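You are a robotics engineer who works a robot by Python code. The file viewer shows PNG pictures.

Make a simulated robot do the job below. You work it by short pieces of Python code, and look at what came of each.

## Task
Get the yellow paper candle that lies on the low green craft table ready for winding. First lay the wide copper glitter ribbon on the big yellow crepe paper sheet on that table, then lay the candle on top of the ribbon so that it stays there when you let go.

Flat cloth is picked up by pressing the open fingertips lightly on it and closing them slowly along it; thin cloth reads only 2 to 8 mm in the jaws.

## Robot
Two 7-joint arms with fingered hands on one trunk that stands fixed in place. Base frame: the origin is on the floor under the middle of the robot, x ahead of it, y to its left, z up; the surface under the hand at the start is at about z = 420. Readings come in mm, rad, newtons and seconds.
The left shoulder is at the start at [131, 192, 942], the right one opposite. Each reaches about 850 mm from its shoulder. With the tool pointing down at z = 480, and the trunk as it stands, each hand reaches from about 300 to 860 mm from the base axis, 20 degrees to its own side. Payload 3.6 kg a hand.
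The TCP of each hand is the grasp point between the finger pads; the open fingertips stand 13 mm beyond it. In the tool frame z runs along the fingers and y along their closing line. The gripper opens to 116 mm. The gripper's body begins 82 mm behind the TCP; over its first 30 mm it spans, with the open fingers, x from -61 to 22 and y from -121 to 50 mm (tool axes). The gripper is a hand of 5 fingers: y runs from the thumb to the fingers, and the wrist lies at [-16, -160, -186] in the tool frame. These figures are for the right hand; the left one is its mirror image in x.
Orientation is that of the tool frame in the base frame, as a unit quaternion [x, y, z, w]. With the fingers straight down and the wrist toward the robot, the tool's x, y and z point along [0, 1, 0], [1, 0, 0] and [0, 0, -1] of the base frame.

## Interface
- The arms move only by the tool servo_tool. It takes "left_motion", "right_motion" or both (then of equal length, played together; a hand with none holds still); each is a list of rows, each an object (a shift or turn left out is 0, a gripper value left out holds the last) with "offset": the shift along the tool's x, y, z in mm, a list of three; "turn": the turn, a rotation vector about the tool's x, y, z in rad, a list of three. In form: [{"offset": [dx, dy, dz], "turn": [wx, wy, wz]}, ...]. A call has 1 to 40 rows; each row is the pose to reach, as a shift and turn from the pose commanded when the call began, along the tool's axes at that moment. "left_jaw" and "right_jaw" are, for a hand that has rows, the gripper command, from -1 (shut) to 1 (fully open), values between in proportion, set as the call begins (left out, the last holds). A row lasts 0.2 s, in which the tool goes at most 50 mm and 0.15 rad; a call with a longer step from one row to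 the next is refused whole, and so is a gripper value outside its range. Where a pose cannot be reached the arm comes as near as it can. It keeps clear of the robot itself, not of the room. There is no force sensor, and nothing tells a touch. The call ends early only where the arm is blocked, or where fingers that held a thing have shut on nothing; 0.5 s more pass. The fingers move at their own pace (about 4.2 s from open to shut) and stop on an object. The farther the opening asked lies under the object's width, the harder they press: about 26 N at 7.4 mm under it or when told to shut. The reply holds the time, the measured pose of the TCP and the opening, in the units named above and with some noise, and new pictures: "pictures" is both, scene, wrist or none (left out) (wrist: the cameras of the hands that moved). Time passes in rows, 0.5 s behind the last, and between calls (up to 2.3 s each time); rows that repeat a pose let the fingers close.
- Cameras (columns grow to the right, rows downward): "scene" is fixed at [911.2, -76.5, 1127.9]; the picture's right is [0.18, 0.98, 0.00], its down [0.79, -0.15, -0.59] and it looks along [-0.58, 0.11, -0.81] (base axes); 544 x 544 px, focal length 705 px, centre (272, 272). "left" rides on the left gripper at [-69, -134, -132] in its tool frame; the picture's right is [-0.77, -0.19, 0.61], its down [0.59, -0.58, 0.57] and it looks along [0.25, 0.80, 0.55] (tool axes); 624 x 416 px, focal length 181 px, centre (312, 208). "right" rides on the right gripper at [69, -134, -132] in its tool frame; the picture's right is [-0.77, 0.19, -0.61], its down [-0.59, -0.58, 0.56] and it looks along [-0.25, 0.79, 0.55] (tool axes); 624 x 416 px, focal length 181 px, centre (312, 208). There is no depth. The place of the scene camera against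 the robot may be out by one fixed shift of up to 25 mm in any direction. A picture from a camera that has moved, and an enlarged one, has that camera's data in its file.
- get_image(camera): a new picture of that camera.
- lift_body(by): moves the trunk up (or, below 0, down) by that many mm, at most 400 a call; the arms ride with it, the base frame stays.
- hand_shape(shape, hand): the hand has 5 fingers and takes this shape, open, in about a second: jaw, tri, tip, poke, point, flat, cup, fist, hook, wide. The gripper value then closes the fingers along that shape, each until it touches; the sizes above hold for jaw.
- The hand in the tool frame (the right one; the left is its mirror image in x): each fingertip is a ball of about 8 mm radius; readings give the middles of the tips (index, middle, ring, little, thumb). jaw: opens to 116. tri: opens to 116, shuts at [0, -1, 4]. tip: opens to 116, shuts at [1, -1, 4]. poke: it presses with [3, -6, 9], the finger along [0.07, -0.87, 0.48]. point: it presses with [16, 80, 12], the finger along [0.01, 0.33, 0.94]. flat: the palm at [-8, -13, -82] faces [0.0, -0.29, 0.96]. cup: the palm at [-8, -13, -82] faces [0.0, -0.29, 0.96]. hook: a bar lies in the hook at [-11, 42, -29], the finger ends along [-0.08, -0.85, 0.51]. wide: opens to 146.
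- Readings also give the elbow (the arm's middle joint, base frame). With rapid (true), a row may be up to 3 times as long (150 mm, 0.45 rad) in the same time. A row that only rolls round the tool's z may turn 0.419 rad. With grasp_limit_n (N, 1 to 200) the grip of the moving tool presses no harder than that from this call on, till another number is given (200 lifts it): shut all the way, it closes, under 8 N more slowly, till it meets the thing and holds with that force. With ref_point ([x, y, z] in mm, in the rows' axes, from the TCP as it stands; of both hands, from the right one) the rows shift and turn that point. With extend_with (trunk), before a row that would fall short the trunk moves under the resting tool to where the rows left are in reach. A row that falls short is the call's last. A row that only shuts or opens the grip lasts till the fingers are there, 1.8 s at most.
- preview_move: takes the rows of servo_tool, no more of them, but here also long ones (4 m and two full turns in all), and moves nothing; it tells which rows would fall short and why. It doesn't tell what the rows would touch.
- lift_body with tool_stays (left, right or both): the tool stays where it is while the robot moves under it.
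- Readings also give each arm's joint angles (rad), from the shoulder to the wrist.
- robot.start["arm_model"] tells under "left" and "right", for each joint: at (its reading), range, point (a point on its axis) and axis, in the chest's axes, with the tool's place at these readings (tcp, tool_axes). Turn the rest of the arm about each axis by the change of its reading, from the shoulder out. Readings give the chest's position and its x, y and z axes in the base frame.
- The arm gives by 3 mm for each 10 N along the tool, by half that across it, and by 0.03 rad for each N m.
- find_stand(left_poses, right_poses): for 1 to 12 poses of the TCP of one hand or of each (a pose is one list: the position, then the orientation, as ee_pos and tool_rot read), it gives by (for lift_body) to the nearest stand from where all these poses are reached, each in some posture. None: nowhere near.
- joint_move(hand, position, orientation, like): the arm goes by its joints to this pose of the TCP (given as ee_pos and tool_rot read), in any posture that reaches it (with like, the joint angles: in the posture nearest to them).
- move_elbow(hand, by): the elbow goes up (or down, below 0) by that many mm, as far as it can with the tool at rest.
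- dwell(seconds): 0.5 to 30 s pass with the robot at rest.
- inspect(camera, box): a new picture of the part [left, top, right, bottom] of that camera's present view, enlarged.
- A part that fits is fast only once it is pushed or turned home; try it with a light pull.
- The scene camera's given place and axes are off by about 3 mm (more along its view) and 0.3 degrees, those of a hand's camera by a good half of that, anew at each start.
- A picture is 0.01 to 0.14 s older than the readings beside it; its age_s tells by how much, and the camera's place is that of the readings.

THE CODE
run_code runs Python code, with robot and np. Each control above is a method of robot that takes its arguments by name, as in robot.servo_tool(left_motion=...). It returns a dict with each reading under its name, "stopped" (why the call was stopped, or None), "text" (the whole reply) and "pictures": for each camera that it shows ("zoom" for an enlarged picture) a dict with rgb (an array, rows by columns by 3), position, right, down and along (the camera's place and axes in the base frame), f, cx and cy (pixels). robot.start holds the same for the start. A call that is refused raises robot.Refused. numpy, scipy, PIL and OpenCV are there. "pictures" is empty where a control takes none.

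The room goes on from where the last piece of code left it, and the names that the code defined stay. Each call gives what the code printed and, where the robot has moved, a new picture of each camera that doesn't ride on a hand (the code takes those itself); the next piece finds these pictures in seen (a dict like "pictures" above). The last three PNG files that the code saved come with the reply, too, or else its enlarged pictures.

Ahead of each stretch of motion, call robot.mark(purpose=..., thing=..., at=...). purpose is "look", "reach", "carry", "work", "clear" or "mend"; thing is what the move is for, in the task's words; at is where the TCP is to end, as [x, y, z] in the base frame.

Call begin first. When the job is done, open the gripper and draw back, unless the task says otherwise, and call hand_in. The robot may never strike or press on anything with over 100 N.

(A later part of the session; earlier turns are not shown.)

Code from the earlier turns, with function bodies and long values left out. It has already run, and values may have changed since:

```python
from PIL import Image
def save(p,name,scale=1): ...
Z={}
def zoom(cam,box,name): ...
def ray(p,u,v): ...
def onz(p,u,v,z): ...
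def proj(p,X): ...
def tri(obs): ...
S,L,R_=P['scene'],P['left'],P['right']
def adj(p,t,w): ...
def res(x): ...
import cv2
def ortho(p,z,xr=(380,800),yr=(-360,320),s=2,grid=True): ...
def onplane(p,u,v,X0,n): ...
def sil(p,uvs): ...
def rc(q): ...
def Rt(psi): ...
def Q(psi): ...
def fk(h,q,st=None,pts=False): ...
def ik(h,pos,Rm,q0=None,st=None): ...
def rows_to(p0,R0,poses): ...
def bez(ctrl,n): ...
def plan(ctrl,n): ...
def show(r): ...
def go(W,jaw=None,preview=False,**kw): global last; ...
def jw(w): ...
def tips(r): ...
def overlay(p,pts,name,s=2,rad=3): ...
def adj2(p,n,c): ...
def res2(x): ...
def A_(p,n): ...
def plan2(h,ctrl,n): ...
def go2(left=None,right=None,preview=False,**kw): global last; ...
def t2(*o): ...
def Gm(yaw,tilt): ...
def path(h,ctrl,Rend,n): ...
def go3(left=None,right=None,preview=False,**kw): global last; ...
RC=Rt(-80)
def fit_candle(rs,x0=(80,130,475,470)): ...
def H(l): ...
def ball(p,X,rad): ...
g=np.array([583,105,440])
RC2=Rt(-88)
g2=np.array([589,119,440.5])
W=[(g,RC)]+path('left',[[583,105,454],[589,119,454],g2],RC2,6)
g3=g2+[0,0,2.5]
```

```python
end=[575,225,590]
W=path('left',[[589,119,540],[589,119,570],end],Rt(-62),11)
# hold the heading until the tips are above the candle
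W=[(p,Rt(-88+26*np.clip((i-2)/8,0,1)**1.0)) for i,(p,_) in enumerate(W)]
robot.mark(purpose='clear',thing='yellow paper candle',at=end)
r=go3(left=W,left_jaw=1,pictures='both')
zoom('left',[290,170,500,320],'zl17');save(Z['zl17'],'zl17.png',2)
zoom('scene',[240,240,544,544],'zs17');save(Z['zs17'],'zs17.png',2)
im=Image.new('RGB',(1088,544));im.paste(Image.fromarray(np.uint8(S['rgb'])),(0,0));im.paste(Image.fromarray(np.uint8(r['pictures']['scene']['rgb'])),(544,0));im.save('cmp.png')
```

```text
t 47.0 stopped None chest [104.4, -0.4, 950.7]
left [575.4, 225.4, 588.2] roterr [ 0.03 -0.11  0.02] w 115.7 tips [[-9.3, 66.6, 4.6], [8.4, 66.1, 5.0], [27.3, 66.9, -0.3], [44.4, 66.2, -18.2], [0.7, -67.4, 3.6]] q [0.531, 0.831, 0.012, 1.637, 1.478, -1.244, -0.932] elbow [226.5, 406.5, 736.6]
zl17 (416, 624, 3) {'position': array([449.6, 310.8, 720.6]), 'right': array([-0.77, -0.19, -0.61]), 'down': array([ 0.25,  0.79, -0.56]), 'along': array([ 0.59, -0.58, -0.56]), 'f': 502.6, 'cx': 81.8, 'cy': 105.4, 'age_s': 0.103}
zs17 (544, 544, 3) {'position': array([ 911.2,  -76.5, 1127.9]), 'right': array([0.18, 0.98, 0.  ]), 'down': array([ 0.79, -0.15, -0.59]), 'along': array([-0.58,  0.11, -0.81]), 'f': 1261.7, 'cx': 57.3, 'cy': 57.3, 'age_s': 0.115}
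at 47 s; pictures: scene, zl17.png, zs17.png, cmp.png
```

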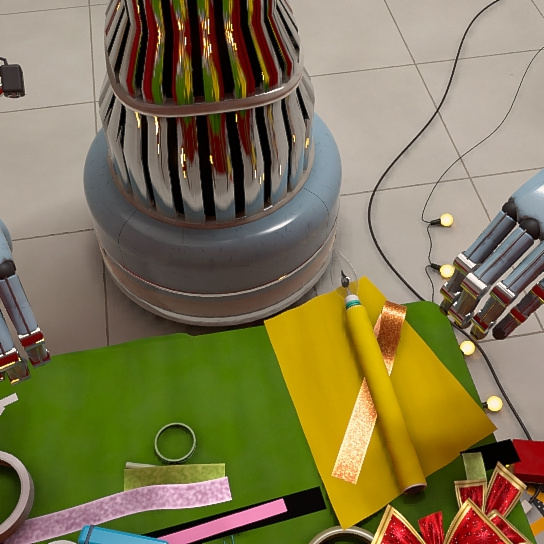

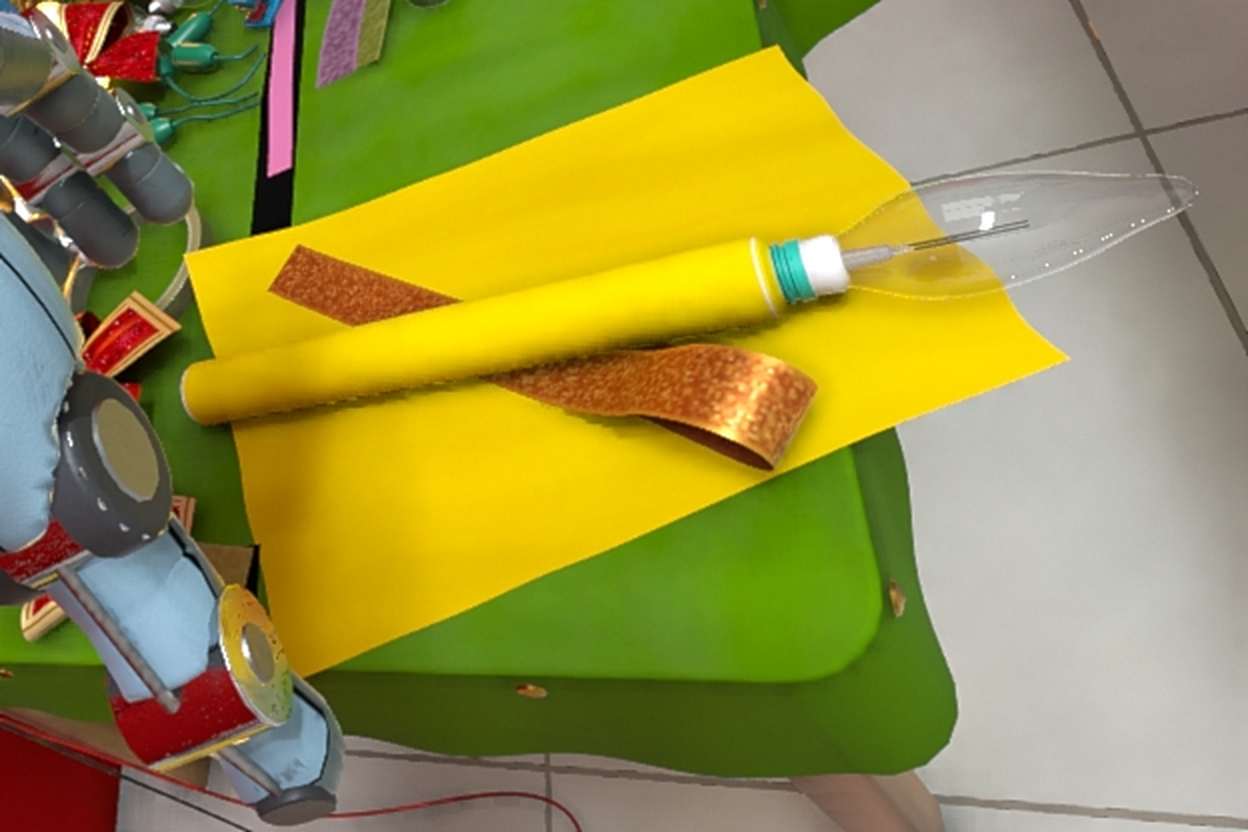

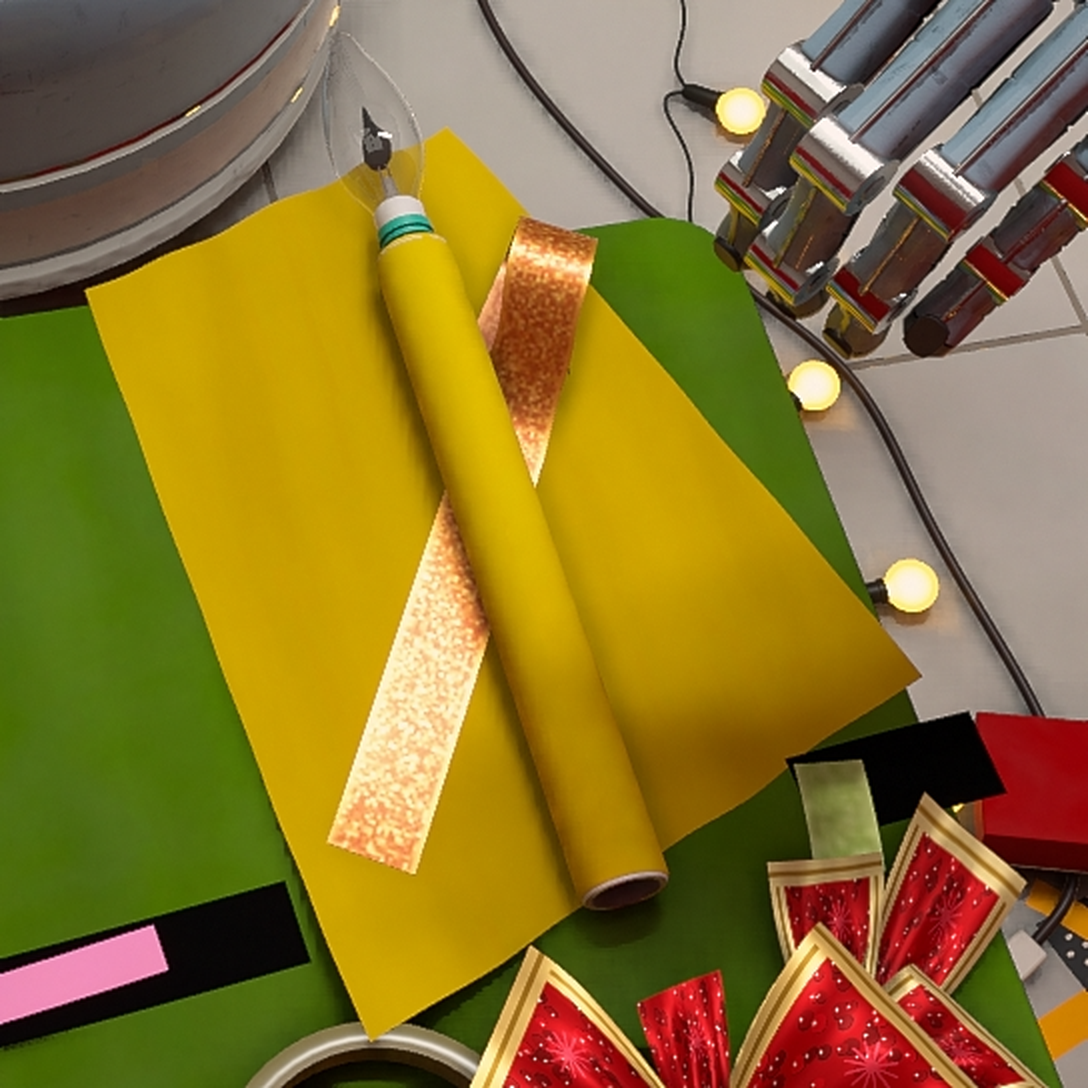

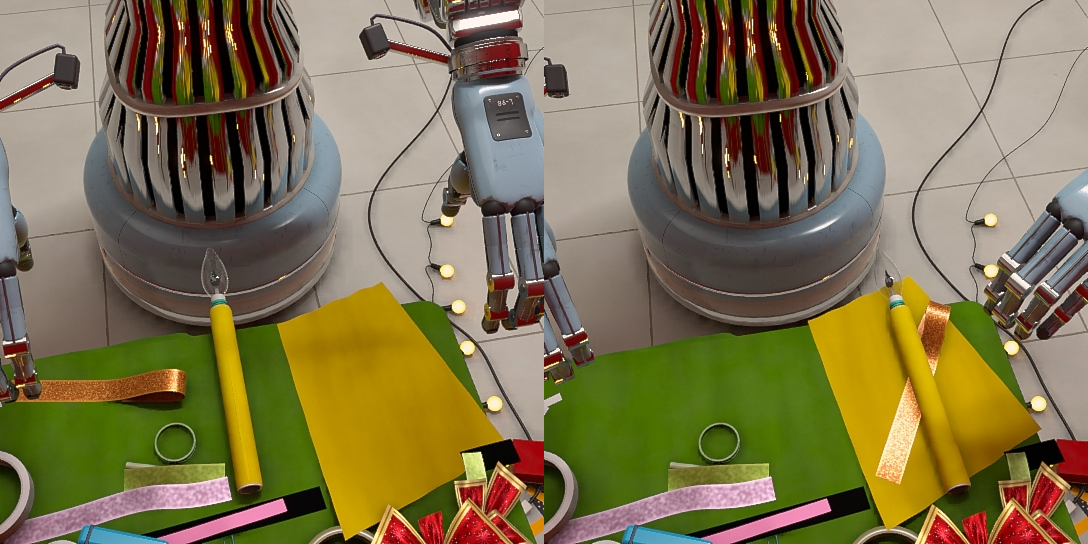

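```python
zoom('right',[0,40,250,206],'zr17')
a=A_(Z['zr17'],'r');b=A_(Z['zs17'],'s');c=A_(Z['zl17'],'l');c2=A_(Z['zl16'],'l')
rs=sil(c,H([(210,361),(420,312),(700,248),(215,424),(500,373),(740,324)]))+sil(a,H([(200,351),(400,354),(230,464),(560,451),(930,364),(930,430)]))+sil(b,H([(385,295),(448,490),(575,880),(462,275),(535,485),(660,855)]))+sil(c2,H([(680,185),(450,344),(770,266),(470,470),(130,690),(80,604)]))
p0,ax=fit_candle(rs,(115,120,435,435))
nn=np.cross([0,0,1],ax);base=onplane(b,626/2,891/2,p0,np.cross(ax,nn));print('base',base)
e0=onz(b,328/2,842/2,423);e1=onz(b,440/2,505/2,422);dd=(e1-e0)/np.linalg.norm(e1-e0);nr=np.array([dd[1],-dd[0],0])
for s_ in (110,130,150,170): X=base-ax*s_;print(s_,X,'inside right edge by',(X-e0)@nr)
g_=lambda n,y0,y1,x0,x1: np.float32(cv2.cvtColor(np.uint8(Z[n]['rgb']),cv2.COLOR_RGB2GRAY)[y0:y1,x0:x1])
print('creep px',cv2.phaseCorrelate(g_('zs15',420,465,280,345),g_('zs17',420,465,280,345)))
zoom('right',[80,100,170,160],'zr18');save(Z['zr18'],'zr18.png',2)
zoom('left',[350,205,440,265],'zl18');save(Z['zl18'],'zl18.png',2)
```

```text
zr17 (416, 624, 3) {'position': array([ 392.5, -199. ,  711.9]), 'right': array([ 0.38, -0.69,  0.61]), 'down': array([-0.4 , -0.72, -0.56]), 'along': array([ 0.83, -0.03, -0.56]), 'f': 452.3, 'cx': 778.8, 'cy': 420.2, 'age_s': 0.101}
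res [-0.98 -0.95 -1.33  1.29  2.04  0.73 -0.04  0.03  0.85  1.76 -0.45  0.92
 -0.41 -0.47 -0.83  0.58  0.73 -0.    1.18  1.92 -1.77 -0.45 -1.01  2.48]
axis [490.   117.02 430.55] [705.   122.73 430.  ] yaw 1.5215517202470028 pitch -0.14758018460473535
base [706.29 123.39 429.99]
110 [596.33 120.47 430.28] inside right edge by 23.633566951315366
130 [576.34 119.94 430.33] inside right edge by 12.914284746450804
150 [556.35 119.41 430.38] inside right edge by 2.1950025415862533
170 [536.35 118.88 430.43] inside right edge by -8.524279663278358
creep px ((-0.04029133010987351, 0.61853765051168), 0.9300128080226757)
zr18 (416, 624, 3) {'position': array([ 392.5, -199. ,  711.9]), 'right': array([ 0.38, -0.69,  0.61]), 'down': array([-0.4 , -0.72, -0.56]), 'along': array([ 0.83, -0.03, -0.56]), 'f': 1256.5, 'cx': 1608.5, 'cy': 748.8, 'age_s': 0.101}
zl18 (416, 624, 3) {'position': array([449.6, 310.8, 720.6]), 'right': array([-0.77, -0.19, -0.61]), 'down': array([ 0.25,  0.79, -0.56]), 'along': array([ 0.59, -0.58, -0.56]), 'f': 1256.5, 'cx': -263.5, 'cy': 20.8, 'age_s': 0.103}
at 47 s; pictures: zr17.png, zr18.png, zl18.png
```

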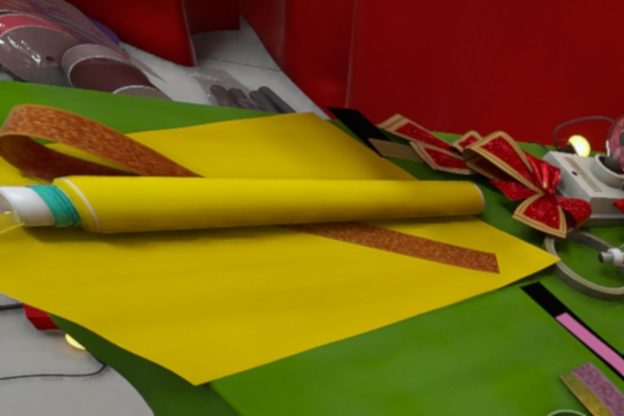

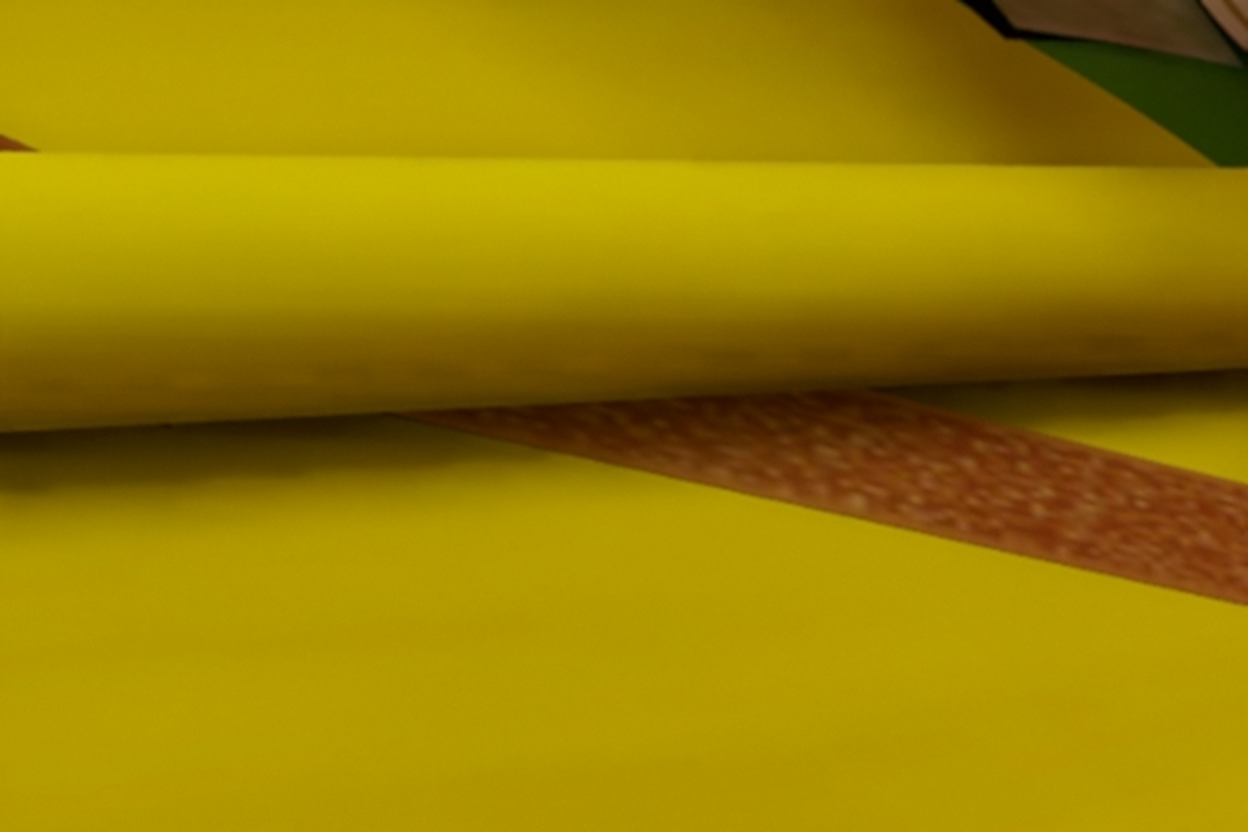

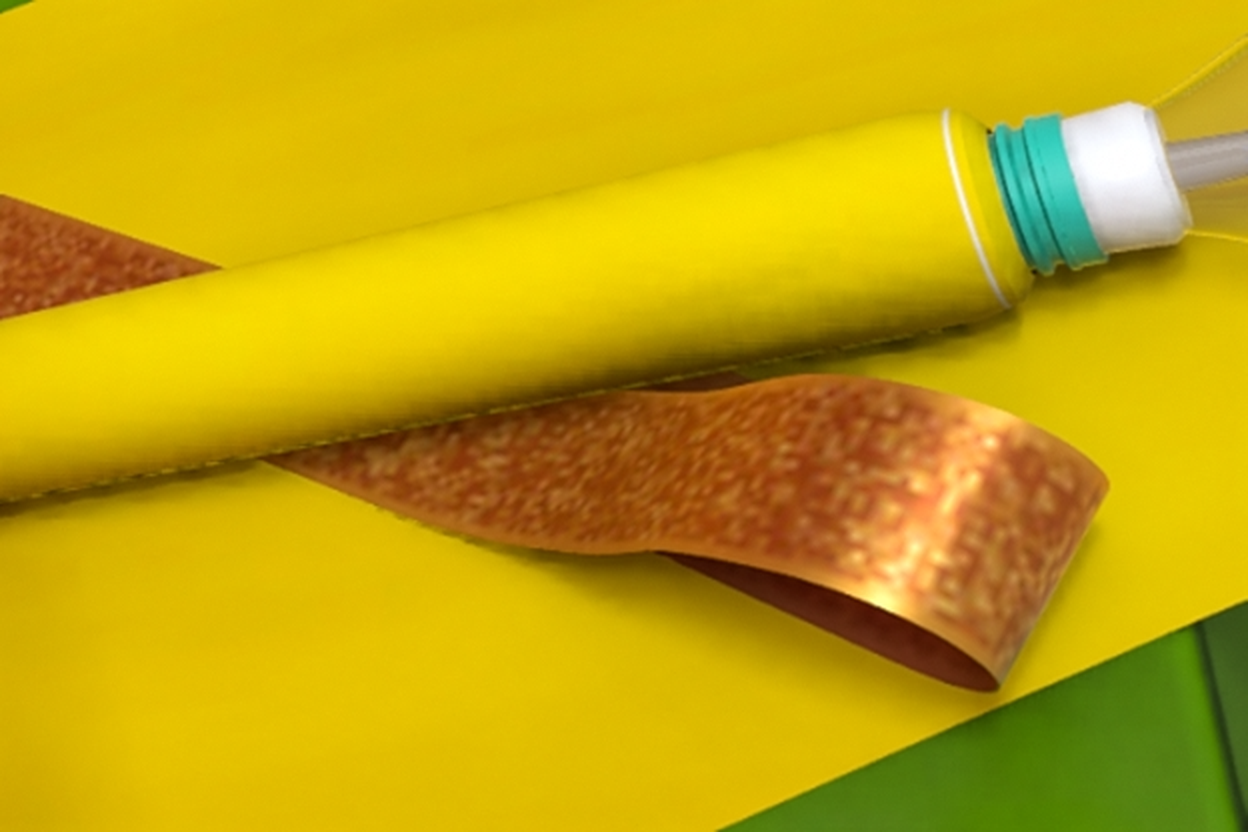

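Request:
hand_in()

```text
Handed in.
```

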